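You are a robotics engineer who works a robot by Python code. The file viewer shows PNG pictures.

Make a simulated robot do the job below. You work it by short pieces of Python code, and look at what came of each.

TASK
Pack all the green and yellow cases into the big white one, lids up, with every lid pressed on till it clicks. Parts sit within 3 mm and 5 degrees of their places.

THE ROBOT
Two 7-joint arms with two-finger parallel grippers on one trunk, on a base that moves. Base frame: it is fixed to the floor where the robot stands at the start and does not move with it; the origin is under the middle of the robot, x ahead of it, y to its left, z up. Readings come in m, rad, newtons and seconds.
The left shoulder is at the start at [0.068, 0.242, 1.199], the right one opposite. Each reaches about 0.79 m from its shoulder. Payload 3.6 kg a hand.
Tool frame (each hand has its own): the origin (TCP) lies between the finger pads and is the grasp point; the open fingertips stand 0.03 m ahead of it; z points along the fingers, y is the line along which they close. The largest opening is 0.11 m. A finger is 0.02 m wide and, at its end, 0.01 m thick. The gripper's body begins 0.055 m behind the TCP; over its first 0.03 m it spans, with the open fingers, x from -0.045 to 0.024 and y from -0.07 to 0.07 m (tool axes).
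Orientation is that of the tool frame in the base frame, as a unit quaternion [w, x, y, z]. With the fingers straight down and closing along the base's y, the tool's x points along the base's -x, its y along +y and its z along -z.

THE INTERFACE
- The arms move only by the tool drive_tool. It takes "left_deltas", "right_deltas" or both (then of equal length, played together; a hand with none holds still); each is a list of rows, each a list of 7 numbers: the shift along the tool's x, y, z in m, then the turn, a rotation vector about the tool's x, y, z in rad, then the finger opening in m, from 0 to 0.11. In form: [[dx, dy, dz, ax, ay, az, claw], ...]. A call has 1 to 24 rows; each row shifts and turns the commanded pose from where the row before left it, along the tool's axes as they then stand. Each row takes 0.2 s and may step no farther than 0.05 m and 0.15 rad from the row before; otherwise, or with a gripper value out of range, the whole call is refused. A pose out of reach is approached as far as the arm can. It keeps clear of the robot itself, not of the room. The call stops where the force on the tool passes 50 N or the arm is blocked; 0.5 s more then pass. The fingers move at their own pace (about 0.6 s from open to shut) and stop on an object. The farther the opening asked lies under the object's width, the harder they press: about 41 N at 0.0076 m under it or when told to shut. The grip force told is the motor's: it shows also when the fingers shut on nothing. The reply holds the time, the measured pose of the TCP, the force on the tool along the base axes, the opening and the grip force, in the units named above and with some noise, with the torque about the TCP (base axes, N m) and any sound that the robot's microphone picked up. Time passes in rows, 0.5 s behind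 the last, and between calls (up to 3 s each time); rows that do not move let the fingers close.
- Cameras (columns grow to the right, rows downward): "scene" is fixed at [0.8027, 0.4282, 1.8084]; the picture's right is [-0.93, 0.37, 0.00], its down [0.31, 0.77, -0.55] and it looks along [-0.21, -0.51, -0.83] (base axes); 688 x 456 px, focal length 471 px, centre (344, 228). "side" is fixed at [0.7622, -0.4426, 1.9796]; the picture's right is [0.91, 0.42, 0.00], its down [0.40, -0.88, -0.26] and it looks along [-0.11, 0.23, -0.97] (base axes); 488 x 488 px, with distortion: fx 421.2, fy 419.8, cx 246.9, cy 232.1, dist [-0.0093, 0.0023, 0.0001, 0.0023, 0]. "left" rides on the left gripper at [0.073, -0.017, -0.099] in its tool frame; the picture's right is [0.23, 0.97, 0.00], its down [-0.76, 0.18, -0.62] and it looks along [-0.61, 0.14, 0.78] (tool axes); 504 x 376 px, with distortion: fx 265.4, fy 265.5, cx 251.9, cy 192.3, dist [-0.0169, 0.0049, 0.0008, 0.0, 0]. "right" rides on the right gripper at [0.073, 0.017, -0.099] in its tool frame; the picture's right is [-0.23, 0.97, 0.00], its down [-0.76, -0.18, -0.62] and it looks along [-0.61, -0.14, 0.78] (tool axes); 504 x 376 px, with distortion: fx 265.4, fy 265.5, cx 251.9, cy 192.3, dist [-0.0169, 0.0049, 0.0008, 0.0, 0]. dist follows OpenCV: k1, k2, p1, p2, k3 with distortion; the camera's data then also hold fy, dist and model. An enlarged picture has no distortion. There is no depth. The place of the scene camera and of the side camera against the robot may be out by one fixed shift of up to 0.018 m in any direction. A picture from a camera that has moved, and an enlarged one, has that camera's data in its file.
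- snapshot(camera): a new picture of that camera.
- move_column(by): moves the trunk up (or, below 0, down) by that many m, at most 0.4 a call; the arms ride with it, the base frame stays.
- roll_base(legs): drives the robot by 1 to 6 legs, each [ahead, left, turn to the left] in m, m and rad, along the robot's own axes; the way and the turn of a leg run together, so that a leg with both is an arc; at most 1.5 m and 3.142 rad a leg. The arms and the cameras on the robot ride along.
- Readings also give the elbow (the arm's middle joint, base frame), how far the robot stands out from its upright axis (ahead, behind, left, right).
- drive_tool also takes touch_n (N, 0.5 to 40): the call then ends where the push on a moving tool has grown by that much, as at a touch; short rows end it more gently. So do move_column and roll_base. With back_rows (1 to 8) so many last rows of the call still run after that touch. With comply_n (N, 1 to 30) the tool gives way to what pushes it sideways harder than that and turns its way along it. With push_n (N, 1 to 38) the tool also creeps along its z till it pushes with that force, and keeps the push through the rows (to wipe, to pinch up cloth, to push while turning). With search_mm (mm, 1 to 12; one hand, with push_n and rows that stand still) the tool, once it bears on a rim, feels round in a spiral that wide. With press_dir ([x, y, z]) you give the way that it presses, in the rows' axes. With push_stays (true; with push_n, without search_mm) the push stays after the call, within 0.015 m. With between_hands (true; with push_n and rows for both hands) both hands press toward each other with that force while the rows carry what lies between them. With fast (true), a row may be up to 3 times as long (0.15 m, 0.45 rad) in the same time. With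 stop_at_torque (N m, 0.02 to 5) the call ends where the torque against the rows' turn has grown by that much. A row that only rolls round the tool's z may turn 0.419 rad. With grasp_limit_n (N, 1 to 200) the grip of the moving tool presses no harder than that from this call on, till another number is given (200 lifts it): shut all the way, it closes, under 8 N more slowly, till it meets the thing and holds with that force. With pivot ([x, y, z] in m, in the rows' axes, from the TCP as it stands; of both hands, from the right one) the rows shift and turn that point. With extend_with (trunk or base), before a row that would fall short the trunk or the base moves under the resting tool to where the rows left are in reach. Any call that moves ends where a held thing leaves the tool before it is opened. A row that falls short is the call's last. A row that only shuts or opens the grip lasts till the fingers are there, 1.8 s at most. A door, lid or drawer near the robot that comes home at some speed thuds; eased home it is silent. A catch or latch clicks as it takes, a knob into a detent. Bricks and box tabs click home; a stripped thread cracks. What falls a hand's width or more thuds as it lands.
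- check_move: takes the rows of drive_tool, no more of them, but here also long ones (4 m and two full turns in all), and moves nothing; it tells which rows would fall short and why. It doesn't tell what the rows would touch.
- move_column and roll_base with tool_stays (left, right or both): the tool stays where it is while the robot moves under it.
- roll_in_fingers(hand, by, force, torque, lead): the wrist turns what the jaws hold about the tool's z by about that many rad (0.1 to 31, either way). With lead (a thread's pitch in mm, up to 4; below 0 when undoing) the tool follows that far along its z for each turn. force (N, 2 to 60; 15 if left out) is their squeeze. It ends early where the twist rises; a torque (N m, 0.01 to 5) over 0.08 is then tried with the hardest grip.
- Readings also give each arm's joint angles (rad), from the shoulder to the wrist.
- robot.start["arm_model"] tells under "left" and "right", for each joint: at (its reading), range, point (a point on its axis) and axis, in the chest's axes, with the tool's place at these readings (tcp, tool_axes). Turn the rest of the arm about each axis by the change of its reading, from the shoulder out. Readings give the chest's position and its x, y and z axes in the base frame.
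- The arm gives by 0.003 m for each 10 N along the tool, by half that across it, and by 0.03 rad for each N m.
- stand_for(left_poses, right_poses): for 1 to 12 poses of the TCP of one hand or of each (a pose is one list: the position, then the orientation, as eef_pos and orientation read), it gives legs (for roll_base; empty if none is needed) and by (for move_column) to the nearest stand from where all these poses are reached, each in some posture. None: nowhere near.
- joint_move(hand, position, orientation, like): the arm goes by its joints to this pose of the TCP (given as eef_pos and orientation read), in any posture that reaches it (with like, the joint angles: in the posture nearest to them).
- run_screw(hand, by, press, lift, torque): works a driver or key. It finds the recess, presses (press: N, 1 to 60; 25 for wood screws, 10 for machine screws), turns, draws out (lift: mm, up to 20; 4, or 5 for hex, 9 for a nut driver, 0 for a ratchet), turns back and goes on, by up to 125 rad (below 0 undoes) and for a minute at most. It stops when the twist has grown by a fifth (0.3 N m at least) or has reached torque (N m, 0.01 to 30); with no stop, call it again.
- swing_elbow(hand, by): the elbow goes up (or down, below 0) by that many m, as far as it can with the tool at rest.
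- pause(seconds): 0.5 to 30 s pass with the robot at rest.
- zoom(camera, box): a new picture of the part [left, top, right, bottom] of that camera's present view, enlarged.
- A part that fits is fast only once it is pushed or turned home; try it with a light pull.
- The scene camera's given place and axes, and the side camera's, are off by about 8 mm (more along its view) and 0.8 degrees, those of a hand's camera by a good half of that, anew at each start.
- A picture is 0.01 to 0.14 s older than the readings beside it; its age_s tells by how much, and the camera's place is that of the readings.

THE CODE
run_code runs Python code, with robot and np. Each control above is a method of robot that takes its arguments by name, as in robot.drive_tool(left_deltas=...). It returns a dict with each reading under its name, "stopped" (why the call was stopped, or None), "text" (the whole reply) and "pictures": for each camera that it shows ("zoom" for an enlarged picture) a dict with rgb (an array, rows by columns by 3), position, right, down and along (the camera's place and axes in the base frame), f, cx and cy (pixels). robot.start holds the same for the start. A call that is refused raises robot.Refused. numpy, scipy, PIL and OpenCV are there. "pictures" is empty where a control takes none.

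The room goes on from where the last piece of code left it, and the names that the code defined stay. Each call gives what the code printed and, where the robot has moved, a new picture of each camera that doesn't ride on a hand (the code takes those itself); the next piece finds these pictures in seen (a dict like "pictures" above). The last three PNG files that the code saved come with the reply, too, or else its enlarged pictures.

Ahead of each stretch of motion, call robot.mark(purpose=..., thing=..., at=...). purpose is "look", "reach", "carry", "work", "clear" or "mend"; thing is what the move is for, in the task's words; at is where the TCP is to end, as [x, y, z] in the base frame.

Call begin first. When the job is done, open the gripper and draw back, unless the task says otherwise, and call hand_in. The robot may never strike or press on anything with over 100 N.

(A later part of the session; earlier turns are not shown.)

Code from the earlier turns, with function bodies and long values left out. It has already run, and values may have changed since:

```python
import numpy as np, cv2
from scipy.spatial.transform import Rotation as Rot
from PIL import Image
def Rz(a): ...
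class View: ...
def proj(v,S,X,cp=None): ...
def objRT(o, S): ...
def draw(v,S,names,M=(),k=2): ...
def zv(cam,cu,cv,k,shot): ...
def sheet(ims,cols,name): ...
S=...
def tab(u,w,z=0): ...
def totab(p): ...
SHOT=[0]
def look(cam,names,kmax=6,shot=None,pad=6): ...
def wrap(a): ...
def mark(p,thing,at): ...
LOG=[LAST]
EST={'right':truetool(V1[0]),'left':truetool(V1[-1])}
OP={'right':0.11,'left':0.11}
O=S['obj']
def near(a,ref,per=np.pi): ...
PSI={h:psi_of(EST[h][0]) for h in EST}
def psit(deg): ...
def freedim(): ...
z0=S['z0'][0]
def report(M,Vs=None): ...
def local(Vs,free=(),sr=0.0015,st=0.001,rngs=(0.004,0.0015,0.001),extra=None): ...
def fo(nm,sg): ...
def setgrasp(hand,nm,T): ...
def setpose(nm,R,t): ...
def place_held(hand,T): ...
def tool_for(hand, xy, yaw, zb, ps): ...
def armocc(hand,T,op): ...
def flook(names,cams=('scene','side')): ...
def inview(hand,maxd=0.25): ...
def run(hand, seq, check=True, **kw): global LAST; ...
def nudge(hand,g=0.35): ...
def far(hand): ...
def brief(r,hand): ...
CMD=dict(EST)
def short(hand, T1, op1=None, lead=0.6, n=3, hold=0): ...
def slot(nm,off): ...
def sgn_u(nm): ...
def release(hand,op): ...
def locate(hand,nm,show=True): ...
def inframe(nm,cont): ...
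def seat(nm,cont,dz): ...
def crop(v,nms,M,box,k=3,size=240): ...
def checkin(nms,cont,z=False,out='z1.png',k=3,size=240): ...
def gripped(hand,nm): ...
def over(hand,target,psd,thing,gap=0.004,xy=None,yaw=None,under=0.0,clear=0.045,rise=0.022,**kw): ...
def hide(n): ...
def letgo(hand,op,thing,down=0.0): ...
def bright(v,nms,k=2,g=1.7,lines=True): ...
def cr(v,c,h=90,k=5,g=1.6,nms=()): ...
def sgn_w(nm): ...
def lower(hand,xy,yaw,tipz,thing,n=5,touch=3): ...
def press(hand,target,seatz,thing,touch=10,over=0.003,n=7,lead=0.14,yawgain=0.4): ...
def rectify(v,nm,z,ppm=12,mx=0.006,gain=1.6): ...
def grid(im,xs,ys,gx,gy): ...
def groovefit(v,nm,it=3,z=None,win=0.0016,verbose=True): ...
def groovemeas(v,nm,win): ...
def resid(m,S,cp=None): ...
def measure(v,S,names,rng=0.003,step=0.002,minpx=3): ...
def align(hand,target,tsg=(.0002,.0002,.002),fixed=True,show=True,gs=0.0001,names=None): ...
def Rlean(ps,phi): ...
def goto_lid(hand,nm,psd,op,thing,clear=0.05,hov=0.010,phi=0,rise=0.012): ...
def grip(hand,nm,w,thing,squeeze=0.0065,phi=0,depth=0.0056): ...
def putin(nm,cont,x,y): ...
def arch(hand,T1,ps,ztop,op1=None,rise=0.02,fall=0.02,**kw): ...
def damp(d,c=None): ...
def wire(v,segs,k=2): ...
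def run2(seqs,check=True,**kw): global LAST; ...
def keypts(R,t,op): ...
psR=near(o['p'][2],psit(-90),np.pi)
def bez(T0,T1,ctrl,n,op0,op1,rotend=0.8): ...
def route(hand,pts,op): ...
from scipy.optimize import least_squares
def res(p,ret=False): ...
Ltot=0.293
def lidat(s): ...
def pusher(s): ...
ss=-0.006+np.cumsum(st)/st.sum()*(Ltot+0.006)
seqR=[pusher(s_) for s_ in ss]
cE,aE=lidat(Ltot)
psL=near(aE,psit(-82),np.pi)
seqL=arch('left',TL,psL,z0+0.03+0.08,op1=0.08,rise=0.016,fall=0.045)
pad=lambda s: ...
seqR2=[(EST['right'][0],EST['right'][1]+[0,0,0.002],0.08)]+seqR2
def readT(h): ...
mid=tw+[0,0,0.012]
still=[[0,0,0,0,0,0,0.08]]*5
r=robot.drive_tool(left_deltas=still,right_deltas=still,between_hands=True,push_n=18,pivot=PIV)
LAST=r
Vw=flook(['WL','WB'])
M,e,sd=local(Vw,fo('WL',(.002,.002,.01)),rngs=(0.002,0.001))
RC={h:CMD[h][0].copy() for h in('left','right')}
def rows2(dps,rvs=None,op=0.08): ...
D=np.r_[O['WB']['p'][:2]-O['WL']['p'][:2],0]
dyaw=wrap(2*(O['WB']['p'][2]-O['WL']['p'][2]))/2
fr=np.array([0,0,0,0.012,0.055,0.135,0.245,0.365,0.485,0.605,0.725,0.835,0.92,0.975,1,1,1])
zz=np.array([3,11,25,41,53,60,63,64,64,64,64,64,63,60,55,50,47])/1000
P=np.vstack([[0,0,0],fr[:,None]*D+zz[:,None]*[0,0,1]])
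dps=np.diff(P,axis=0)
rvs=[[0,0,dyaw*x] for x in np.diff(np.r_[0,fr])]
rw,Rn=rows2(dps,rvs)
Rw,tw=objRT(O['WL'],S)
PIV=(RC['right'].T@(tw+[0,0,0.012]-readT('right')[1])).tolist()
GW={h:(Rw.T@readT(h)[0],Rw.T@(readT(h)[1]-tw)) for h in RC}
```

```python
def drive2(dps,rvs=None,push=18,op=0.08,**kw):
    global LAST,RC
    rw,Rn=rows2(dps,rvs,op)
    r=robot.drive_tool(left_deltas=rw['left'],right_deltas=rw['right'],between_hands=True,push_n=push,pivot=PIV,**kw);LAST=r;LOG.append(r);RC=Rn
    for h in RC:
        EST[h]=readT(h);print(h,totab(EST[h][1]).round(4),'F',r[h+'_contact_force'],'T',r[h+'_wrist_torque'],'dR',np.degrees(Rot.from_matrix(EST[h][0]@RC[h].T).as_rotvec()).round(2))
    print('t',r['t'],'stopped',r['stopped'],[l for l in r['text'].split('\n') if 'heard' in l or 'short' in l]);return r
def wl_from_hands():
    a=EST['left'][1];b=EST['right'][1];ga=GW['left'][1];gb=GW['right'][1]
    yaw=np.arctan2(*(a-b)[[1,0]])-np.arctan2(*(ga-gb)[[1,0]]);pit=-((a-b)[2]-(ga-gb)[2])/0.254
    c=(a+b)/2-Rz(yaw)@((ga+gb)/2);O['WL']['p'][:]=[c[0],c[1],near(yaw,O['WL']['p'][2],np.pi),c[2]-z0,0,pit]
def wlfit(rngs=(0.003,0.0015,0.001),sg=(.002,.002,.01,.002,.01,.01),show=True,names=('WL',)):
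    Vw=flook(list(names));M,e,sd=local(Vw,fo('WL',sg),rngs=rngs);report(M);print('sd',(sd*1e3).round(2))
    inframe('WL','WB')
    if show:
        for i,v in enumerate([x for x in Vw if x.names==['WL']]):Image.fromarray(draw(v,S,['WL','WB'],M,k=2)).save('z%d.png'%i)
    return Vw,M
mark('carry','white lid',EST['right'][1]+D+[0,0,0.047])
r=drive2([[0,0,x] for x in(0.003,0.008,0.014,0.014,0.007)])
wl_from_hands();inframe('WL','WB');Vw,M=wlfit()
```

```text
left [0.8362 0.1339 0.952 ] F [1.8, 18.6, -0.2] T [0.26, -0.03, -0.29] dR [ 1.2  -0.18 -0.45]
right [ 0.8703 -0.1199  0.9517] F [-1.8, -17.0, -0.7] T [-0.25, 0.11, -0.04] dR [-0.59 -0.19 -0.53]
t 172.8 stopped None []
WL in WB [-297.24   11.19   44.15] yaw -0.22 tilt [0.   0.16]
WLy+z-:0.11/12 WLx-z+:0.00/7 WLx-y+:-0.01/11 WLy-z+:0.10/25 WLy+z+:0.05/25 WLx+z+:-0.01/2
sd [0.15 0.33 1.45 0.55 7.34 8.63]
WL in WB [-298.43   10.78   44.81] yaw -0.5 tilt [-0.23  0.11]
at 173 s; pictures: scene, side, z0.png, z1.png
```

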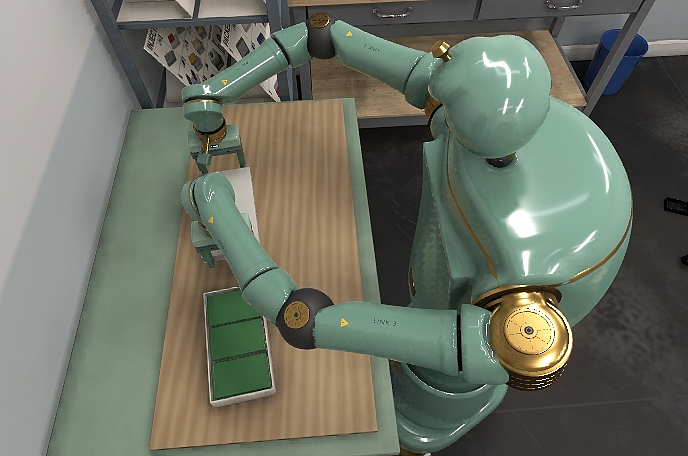

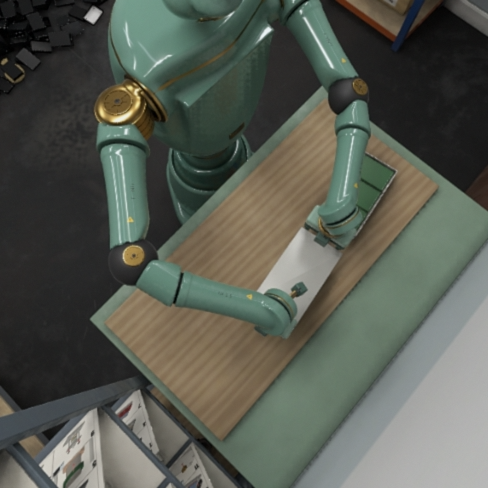

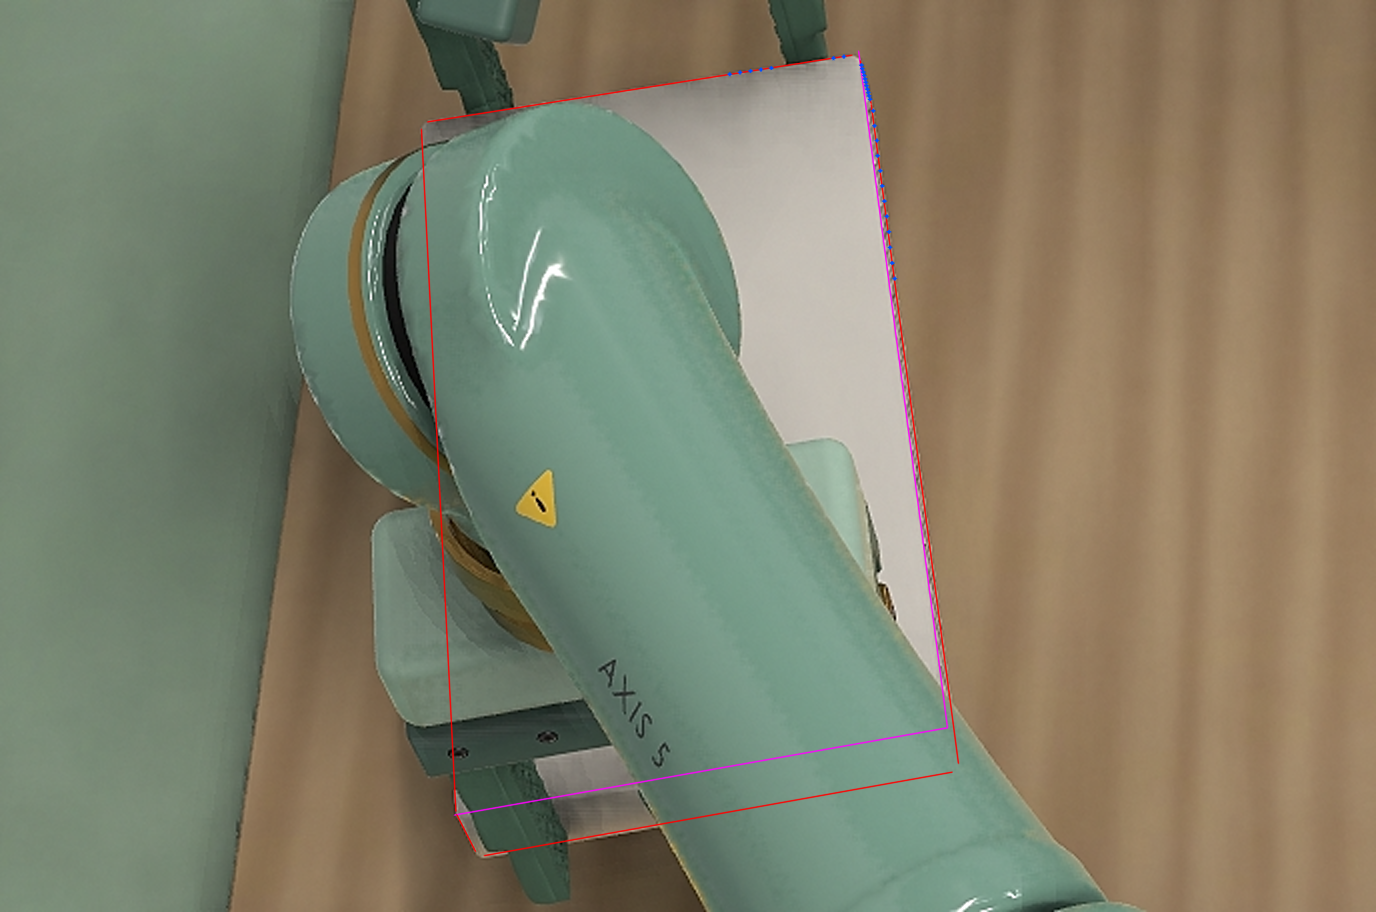

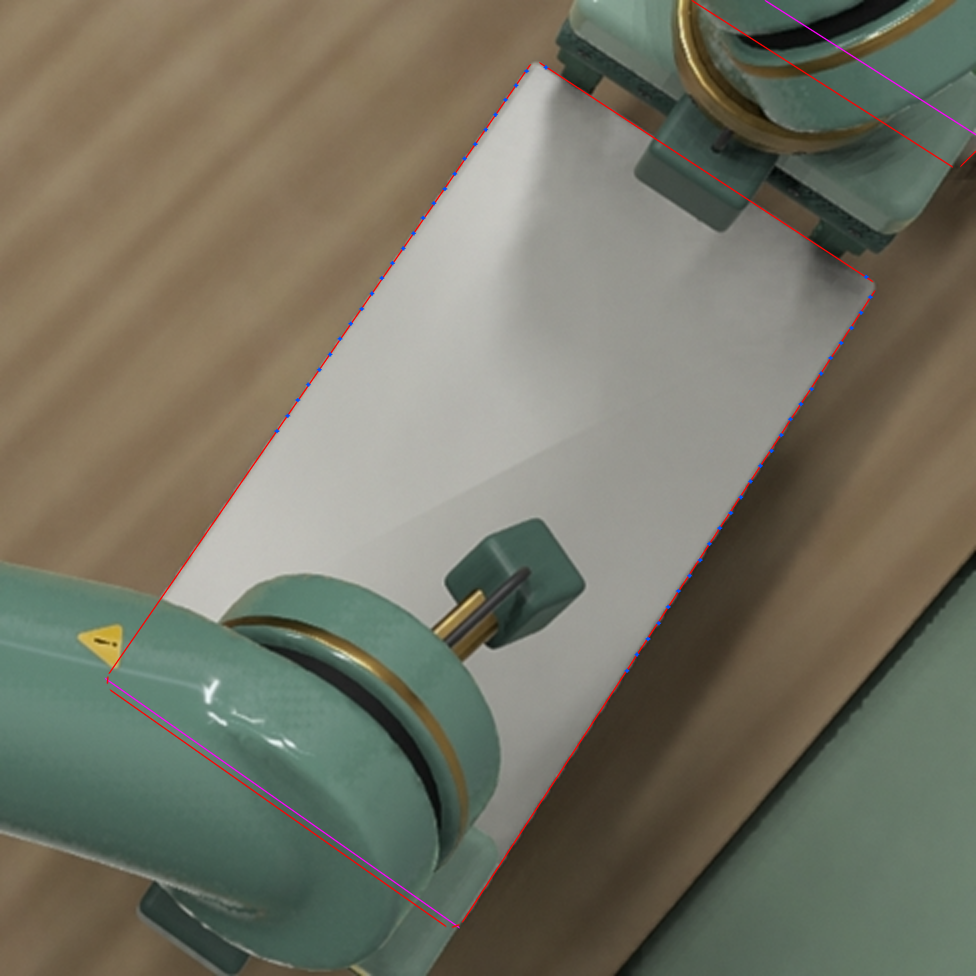

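```python
Rw,tw=objRT(O['WL'],S)
D=np.r_[O['WB']['p'][:2]-O['WL']['p'][:2],0];dyaw=wrap(2*(O['WB']['p'][2]-O['WL']['p'][2]))/2
fr=np.array([0.012,0.055,0.135,0.245,0.365,0.485,0.605,0.725,0.835,0.92,0.975,1,1,1])
zz=np.array([6,12,15,16,16,16,16,16,16,15,12,7,3,1.5])/1000
P=np.vstack([[0,0,0],fr[:,None]*D+zz[:,None]*[0,0,1]]);dps=np.diff(P,axis=0)
rvs=[[0,0,dyaw*x] for x in np.diff(np.r_[0,fr])]
mark('carry','white lid',EST['right'][1]+D+[0,0,0.0015])
r=drive2(dps,rvs)
wl_from_hands();inframe('WL','WB');Vw,M=wlfit()
sheet([np.asarray(robot.snapshot(camera=h)['pictures'][h]['rgb']).astype(np.uint8) for h in('left','right')],2,'z2.png')
```

```text
left [0.8068 0.3948 0.955 ] F [-1.0, -0.7, -1.0] T [-0.01, 0.03, 0.03] dR [ 0.07 -0.09 -0.06]
right [0.8371 0.2111 0.9608] F [-1.8, -5.7, 18.0] T [-0.02, -0.14, -0.04] dR [ 0.27 -0.67 -0.7 ]
t 176.1 stopped None []
WL in WB [ 0.23  1.91 50.2 ] yaw 1.47 tilt [0.   1.53]

sd [ 2.  2. 10.  2. 10. 10.]
WL in WB [ 0.23  1.91 50.2 ] yaw 1.47 tilt [0.   1.53]
at 176 s; pictures: scene, side, z0.png, z1.png, z2.png
```

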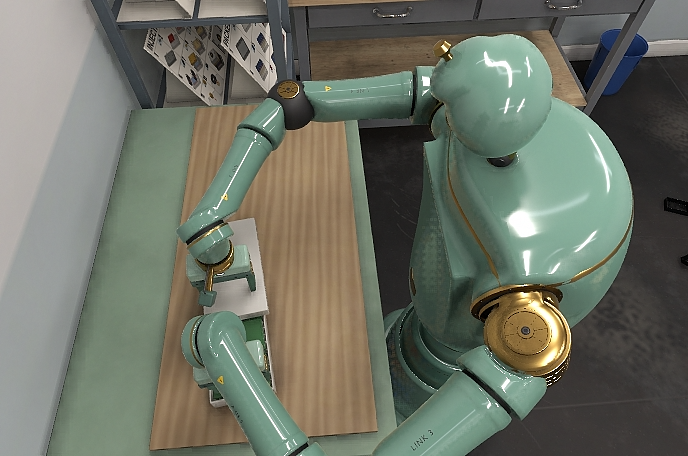

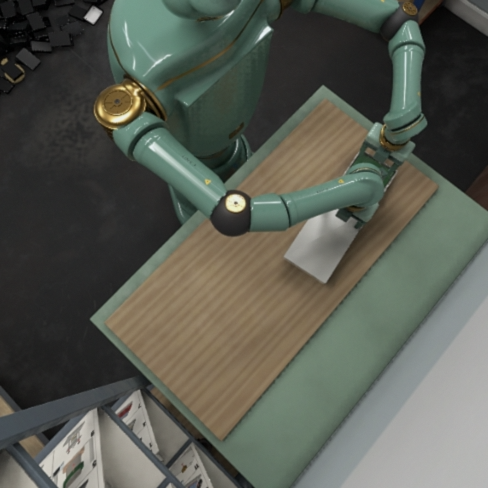

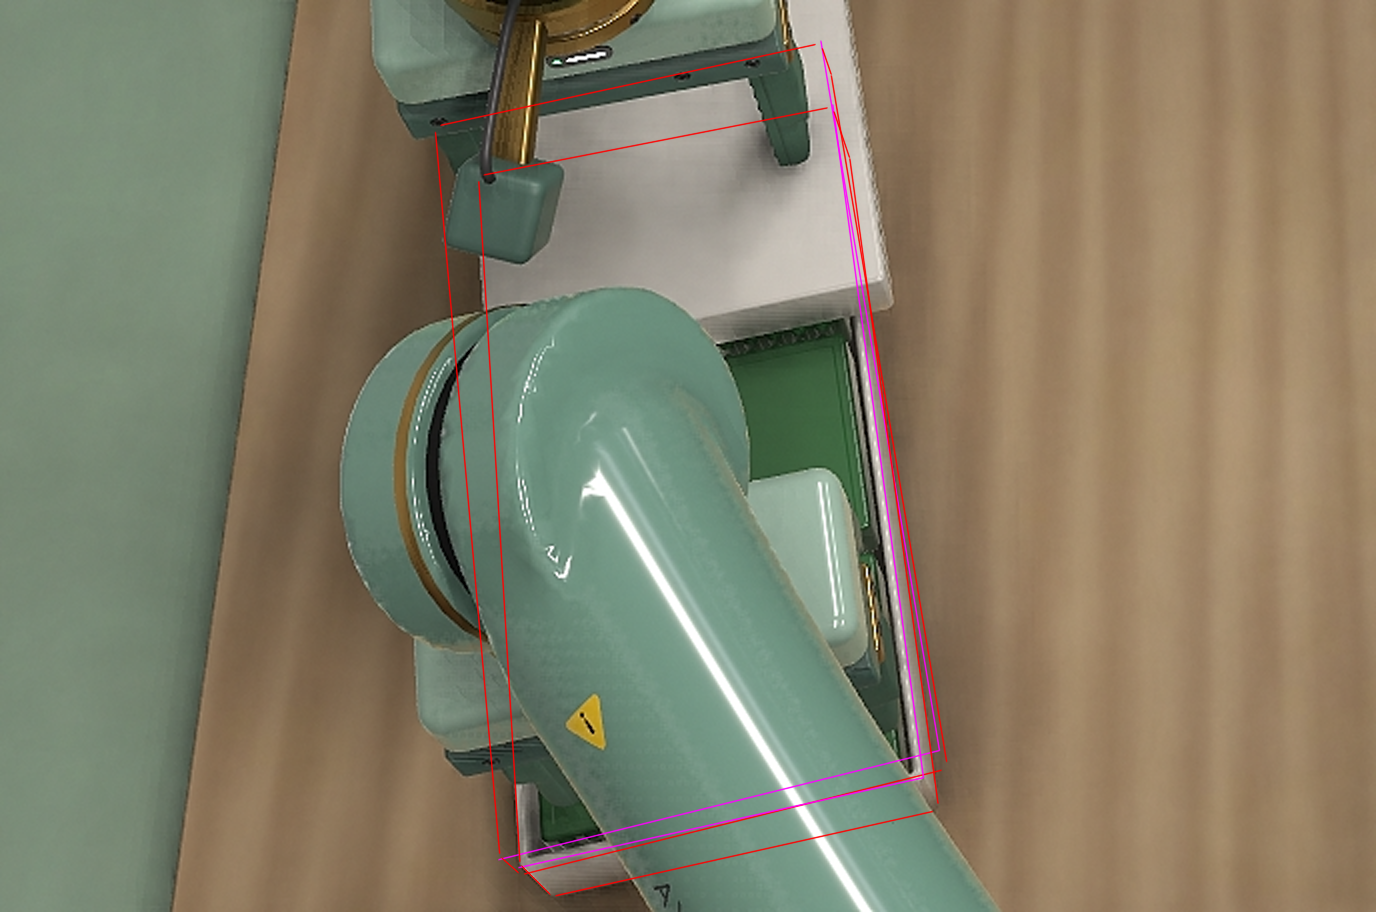

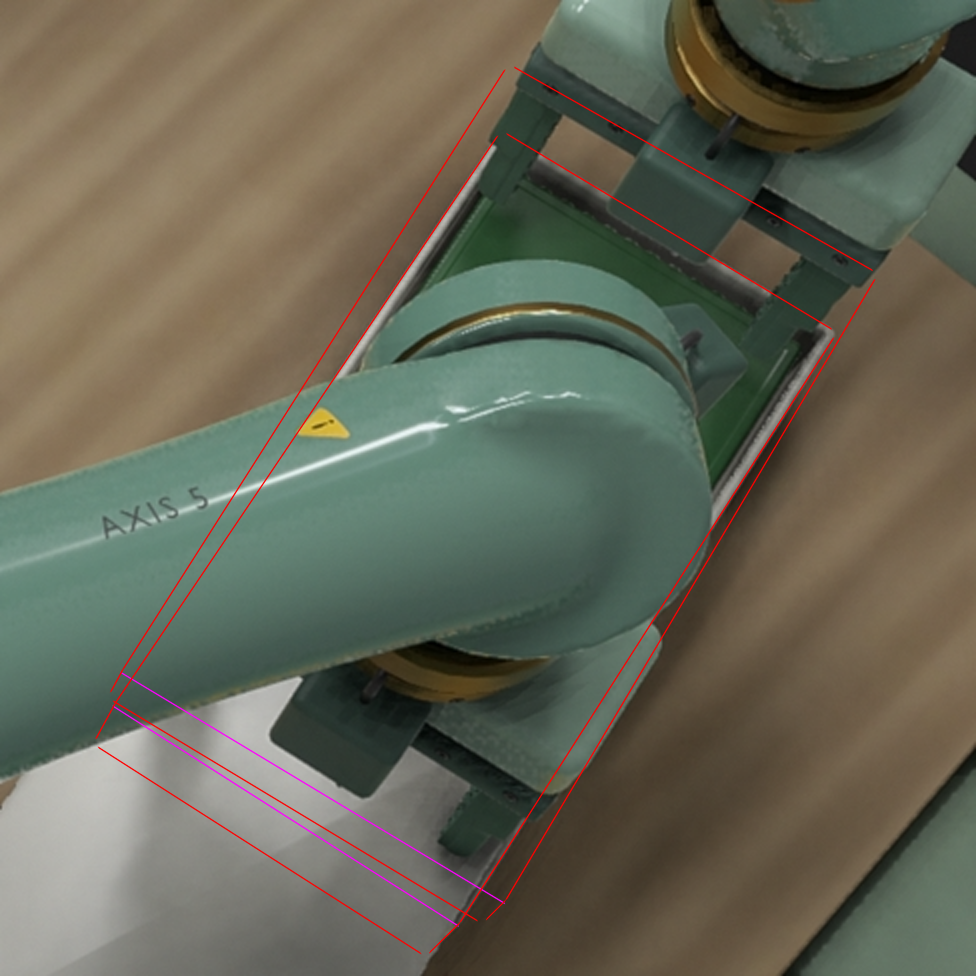

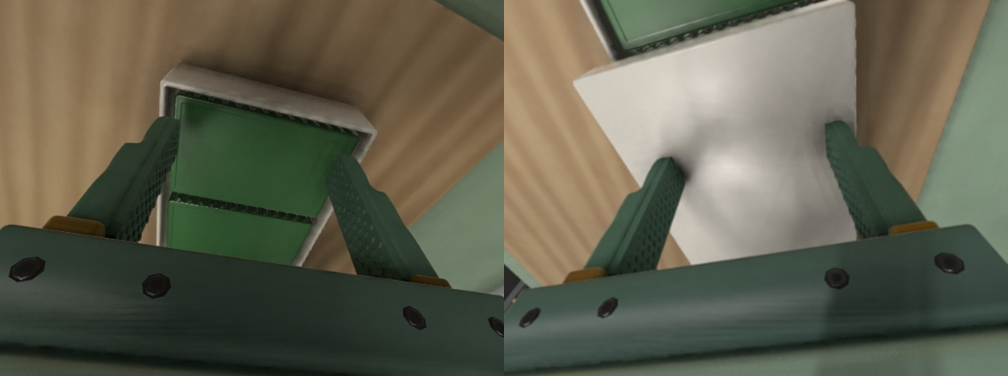

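```python
print(r['text'])
va=zv('scene',235,290,2.6,'f');vb=zv('side',340,215,3.2,'f')
pr=robot.snapshot(camera='right')['pictures']['right'];SHOT[0]+=1;vr=View(pr,'right','r%d'%SHOT[0]);S['shot'][vr.shot]=np.zeros(6)
for i,v in enumerate((va,vb,vr)):Image.fromarray(cv2.resize(v.rgb.astype(np.uint8),None,fx=2,fy=2,interpolation=cv2.INTER_CUBIC)).save('z%d.png'%i)
```

```text
t: 176.1
left_eef_pos: [0.8884, 0.1324, 0.955]
left_orientation: [0.0, 0.762, 0.647, 0.001]
left_contact_force: [-1.0, -0.7, -1.0]
left_wrist_torque: [-0.01, 0.03, 0.03]
left_opening: 0.0804
left_finger_force: 0.1
left_joint angles: [1.356, 0.668, -1.267, 1.717, 2.021, -2.087, 0.29]
left_elbow: [0.7926, 0.4009, 1.1194]
right_eef_pos: [0.8617, -0.0519, 0.9608]
right_orientation: [0.002, 0.766, 0.643, 0.006]
right_contact_force: [-1.8, -5.7, 18.0]
right_wrist_torque: [-0.02, -0.14, -0.04]
right_opening: 0.0801
right_finger_force: 0.1
right_joint angles: [1.721, 0.089, -1.763, 1.23, -2.0, 1.66, -1.089]
right_elbow: [0.6407, -0.2368, 1.2001]
left joints allow a turn about the tool's z of: [3.665, -3.316]
right joints allow a turn about the tool's z of: [4.363, -1.92]
trunk travel left (down, up): [-0.315, 0.448]
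robot x, y, heading: [0.3588, 0.1125, -0.322]
stands out: [0.588, 0.318, 0.485, 0.311]
chest position: [0.4021, 0.0953, 1.2022]
chest axes: [[0.9396, -0.3155, -0.1332], [0.3184, 0.948, 0.0006], [0.1261, -0.0429, 0.9911]]
at 176 s; pictures: z0.png, z1.png, z2.png
```

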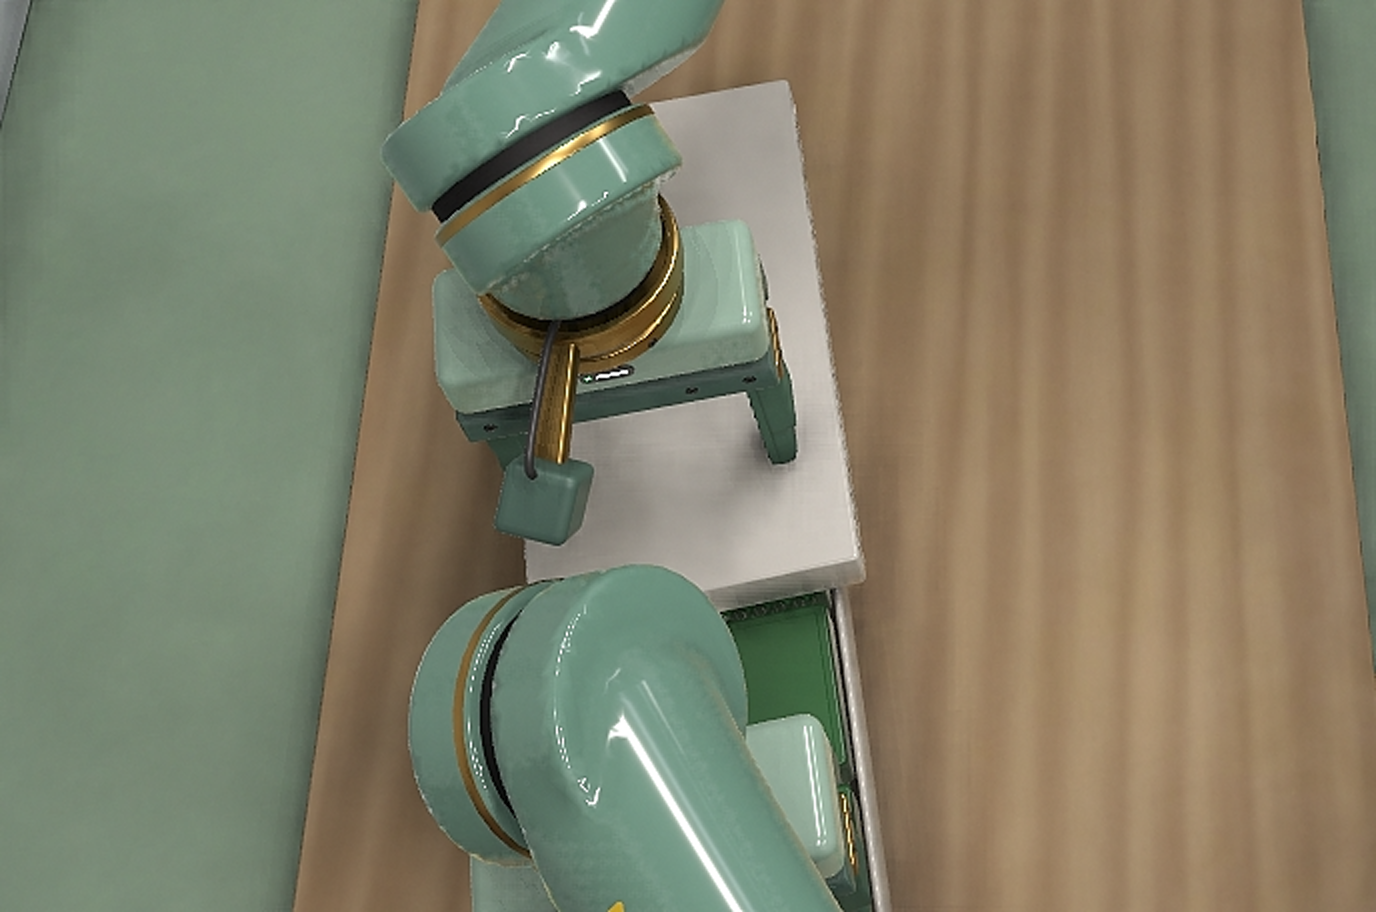

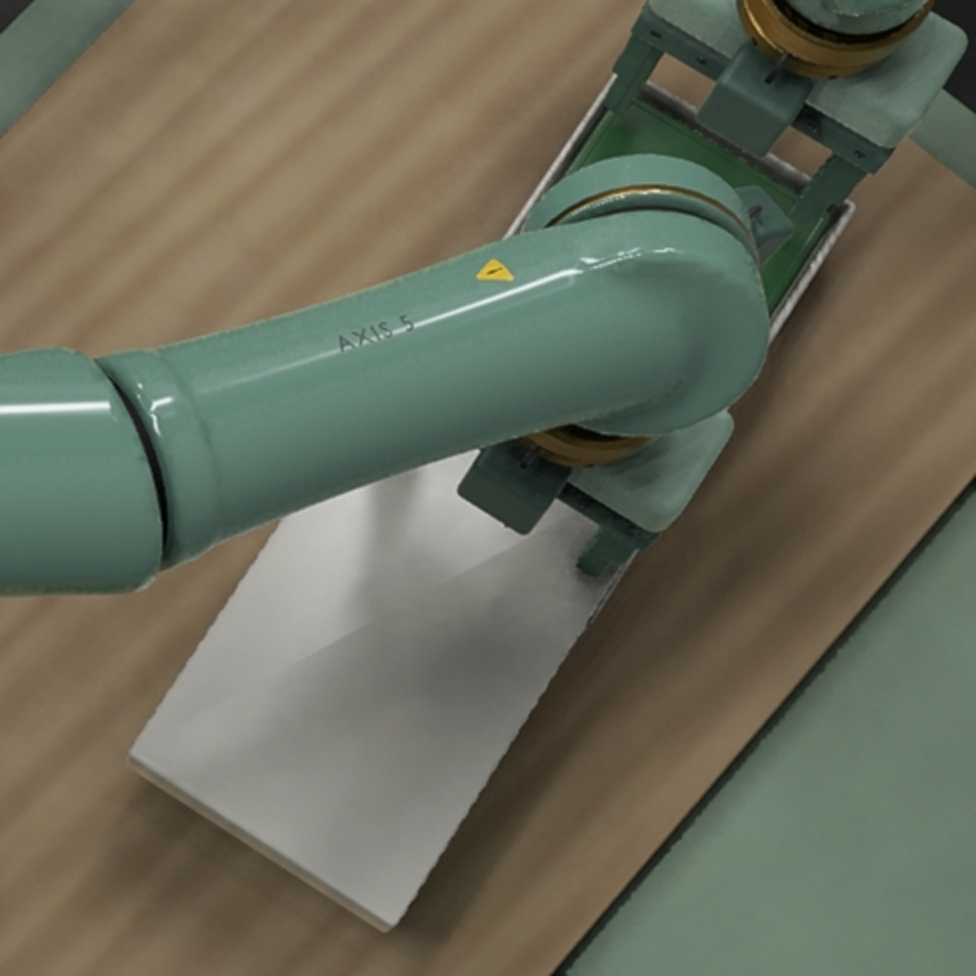

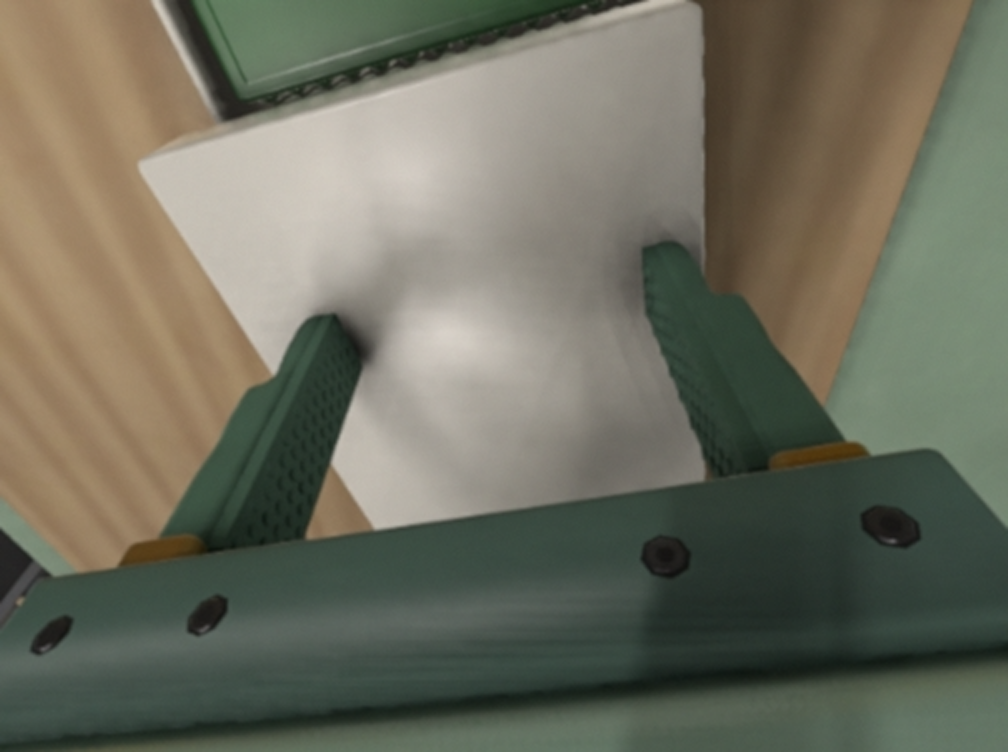

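```python
dW_=S['dim']['wl']
# corner: (sx along +w, sy toward the robot, top/bottom)
obs=[(va,(-1,1,1),(789,79)),(va,(1,1,1),(859,556)),(vb,(-1,1,1),(127,756)),(vb,(-1,-1,1),(395,926)),(vr,(1,1,1),(137,162)),(vr,(1,-1,1),(703,5))]
def resw(p):
    O['WL']['p'][:]=p;R,t=objRT(O['WL'],S);out=[]
    for v,(sx,sy,sz),q in obs:
        uv,_=proj(v,S,np.array([t+R@np.array([sx*dW_[0]/2,sy*dW_[1]/2,sz*dW_[2]])]));out+=list(uv[0]-np.array(q)/2)
    return np.array(out)
c=tab(0.835,0.16);p0=np.array([c[0],c[1],psit(97),0.036,0,0])
s=least_squares(resw,p0,x_scale=[1e-3,1e-3,1e-2,1e-3,1e-2,1e-2]);print(s.fun.round(1));resw(s.x);inframe('WL','WB')
Vh=look('right',['WL','WB']);Vl=look('left',['WB','GL1','GL3']);Va=Vh+Vl+flook(['WL','WB'])
pWB=O['WB']['p'].copy()
M,e,sd=local(Va,fo('WL',(.003,.003,.02,.003,.02,.02))+fo('WB',(.001,.001,.01)),rngs=(0.002,0.0012,0.001));report(M);inframe('WL','WB')
print('WB moved',((O['WB']['p']-pWB)*1e3).round(2));inframe('GL1','WB');inframe('GL3','WB')
Rw,tw=objRT(O['WL'],S);Rb,tb=objRT(O['WB'],S)
for sx in(-1,1):
    for sy in(-1,1):print(sx,sy,(Rb.T@(tw+Rw@np.array([sx*dW_[0]/2,sy*dW_[1]/2,0])-tb)*1e3).round(1))
for h in('left','right'):print(h,(Rb.T@(readT(h)[1]-tb)*1e3).round(1))
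for i,v in enumerate([x for x in Va if x.names==['WL']]):Image.fromarray(draw(v,S,['WL','WB'],M,k=2)).save('z%d.png'%i)
```

```text
[-1.   0.2  0.   1.  -0.7 -0.3  0.1  0.5 -0.4  0.1 -0.   0.3]
WL in WB [-153.99    5.11   34.98] yaw 0.54 tilt [-2.95 -1.08]
WLy-z+:0.02/8 WLy+z+:0.01/13 WBy+z+:0.00/4 WBy-z+:-0.04/9 WBy+z+:0.17/5 WBx+z-:0.02/40 WBx+y-:-0.11/19 WBx+y+:-0.09/19 GL1x-z+:-0.01/2 GL1x+z+:0.32/2 GL1y+z+:0.03/7 GL3x+z+:-0.35/1 GL3y-z+:-0.14/8 GL3y+z+:0.01/8 WLy+z-:0.39/38 WBy+z-:-0.07/5 WBx+y-:0.32/19 WLy-z+:0.09/23 WLy+z+:0.00/16 WLx-z-:-0.00/35 WBy-z+:0.15/4 WBx-y-:-0.20/5
WL in WB [-153.62    6.3    37.28] yaw 0.44 tilt [-1.83 -0.98]
WB moved [ 0.08 -0.35  1.6   0.    0.    0.  ]
GL1 in WB [-0.53 -0.28 11.8 ] yaw 0.33 tilt [0. 0.]
GL3 in WB [73.41 -0.28 12.07] yaw -0.31 tilt [0. 0.]
-1 -1 [-270.2  -57.5   37.3]
-1 1 [-271.1   68.2   33.3]
1 -1 [-36.2 -55.6  41.3]
1 1 [-37.1  70.1  37.3]
left [93.6  5.5 84. ]
right [-92.6   0.8  89.8]
at 176 s; pictures: z0.png, z1.png, z2.png
```

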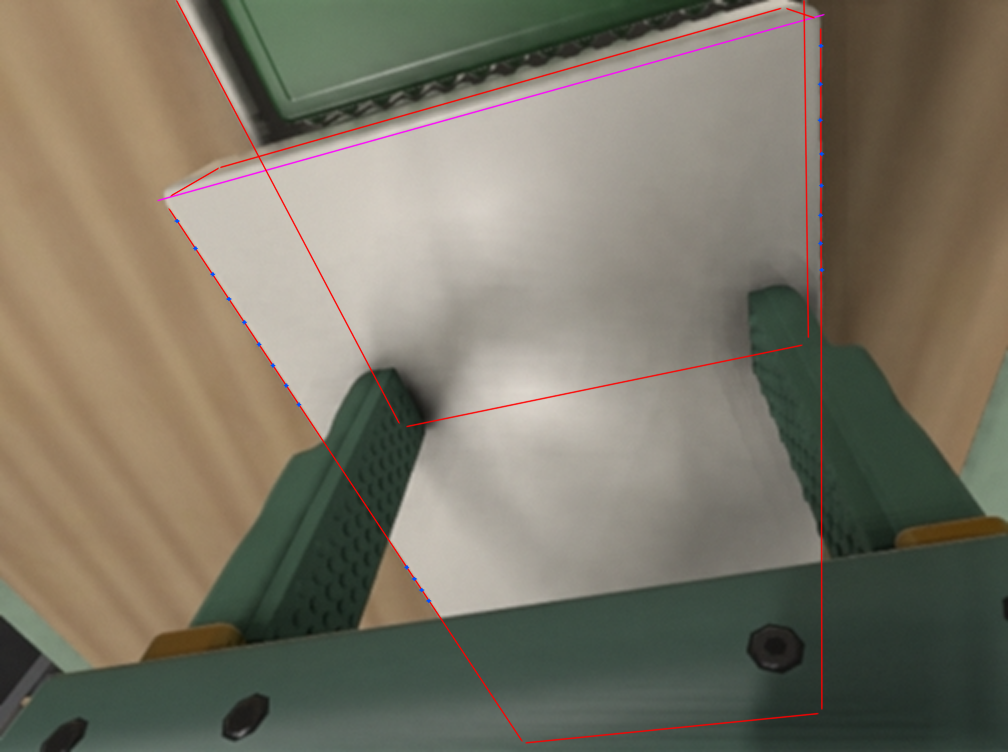

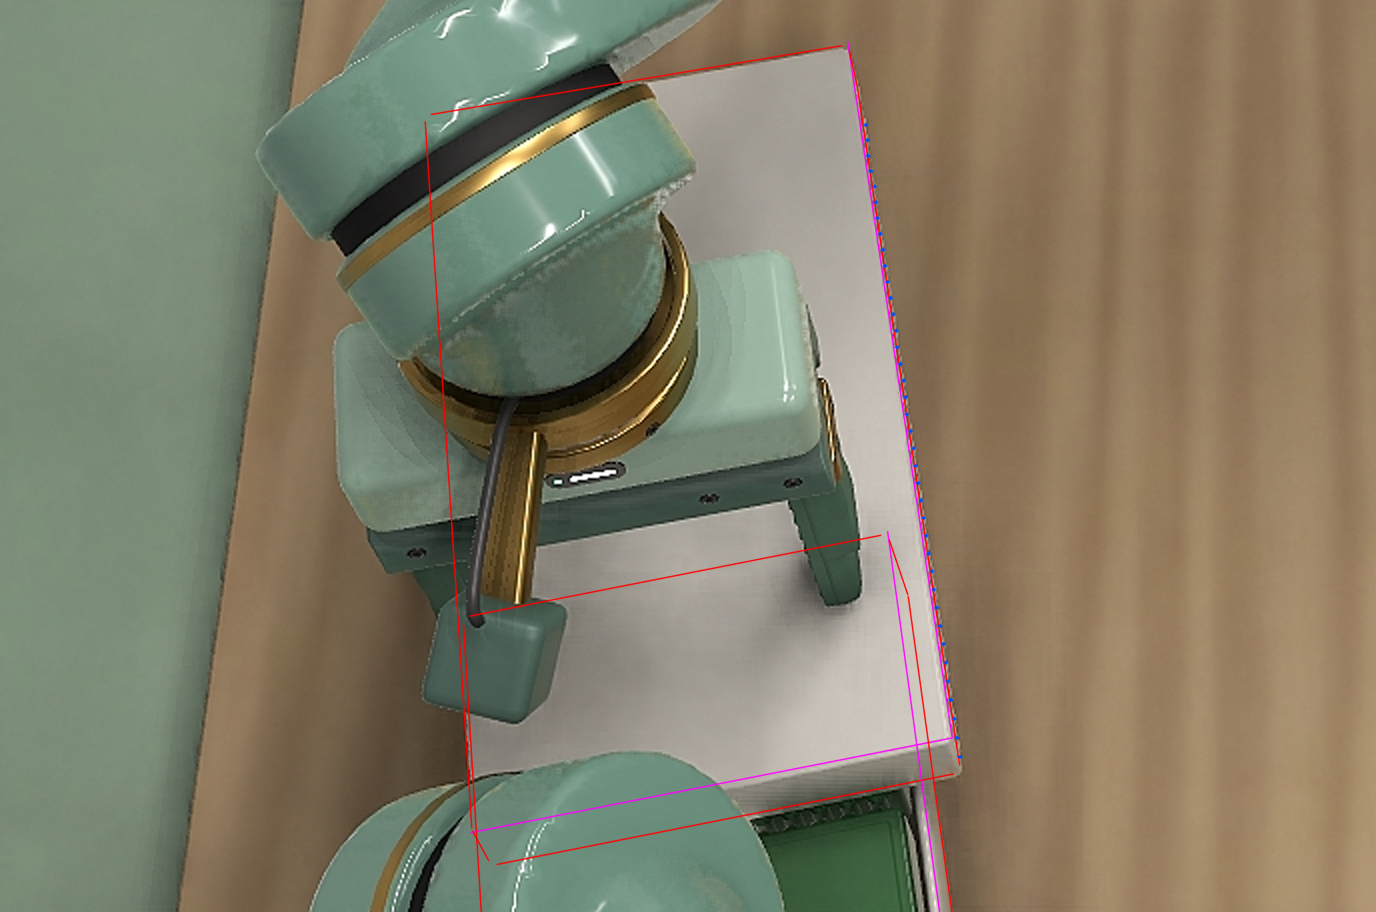

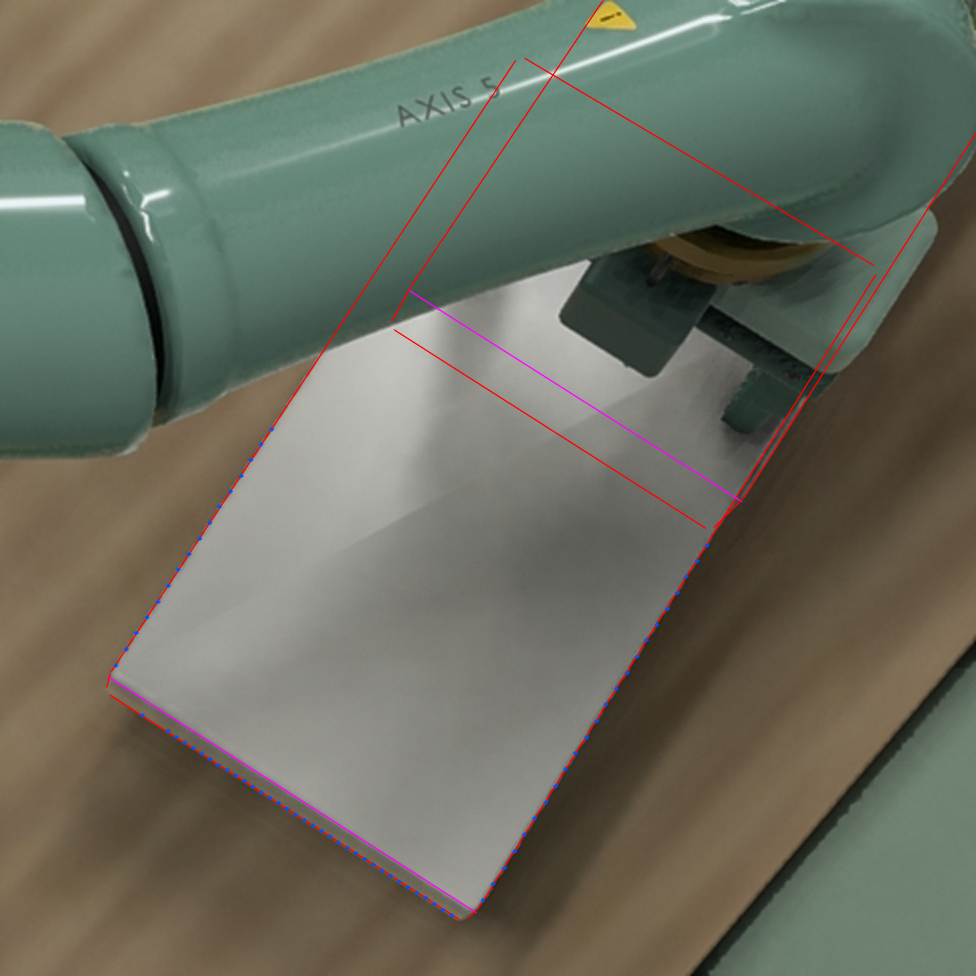

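```python
for h in('left','right'):
    EST[h]=(RC[h].copy(),readT(h)[1].copy());OP[h]=0.08
EST['right']=(RC['right'].copy(),np.r_[readT('right')[1][:2]+Rb[:2,0]*0.0009,0.9553])
for h in('left','right'):CMD[h]=EST[h]
R,t=EST['right'];zs=np.cumsum([2,2,1.2,1,1,1,1,1,1.3,2,3])/1000
seq=[(R,t-Rb[:,0]*0.001*min(1,(i+1)/2)+[0,0,z],0.08) for i,z in enumerate(zs)]
mark('mend','white lid',seq[-1][1]);r=run('right',seq);print(r['left_eef_pos'])
va=zv('scene',235,290,2.6,'f');vb=zv('side',340,215,3.2,'f')
pr=robot.snapshot(camera='right')['pictures']['right'];SHOT[0]+=1;vr=View(pr,'right','r%d'%SHOT[0]);S['shot'][vr.shot]=np.zeros(6)
for i,v in enumerate((va,vb,vr)):Image.fromarray(cv2.resize(v.rgb.astype(np.uint8),None,fx=2,fy=2,interpolation=cv2.INTER_CUBIC)).save('z%d.png'%i)
```

```text
t 178.5 right pos [0.8602, -0.0531, 0.9696] read-est mm [-1.5 -1.1 -2.2] deg [ 0.16 -0.01 -0.22] F [0.9, 0.4, 0.0] T [-0.01, -0.01, 0.0] open 0.0798 grip 0.0
   q [1.74, 0.091, -1.761, 1.236, -1.984, 1.681, -1.103] elbow(tab) [ 0.684 -0.034  1.206] chest [0.4032, 0.096, 1.2023] stopped None
[0.8902, 0.133, 0.9549]
at 179 s; pictures: scene, side, z0.png, z1.png, z2.png
```

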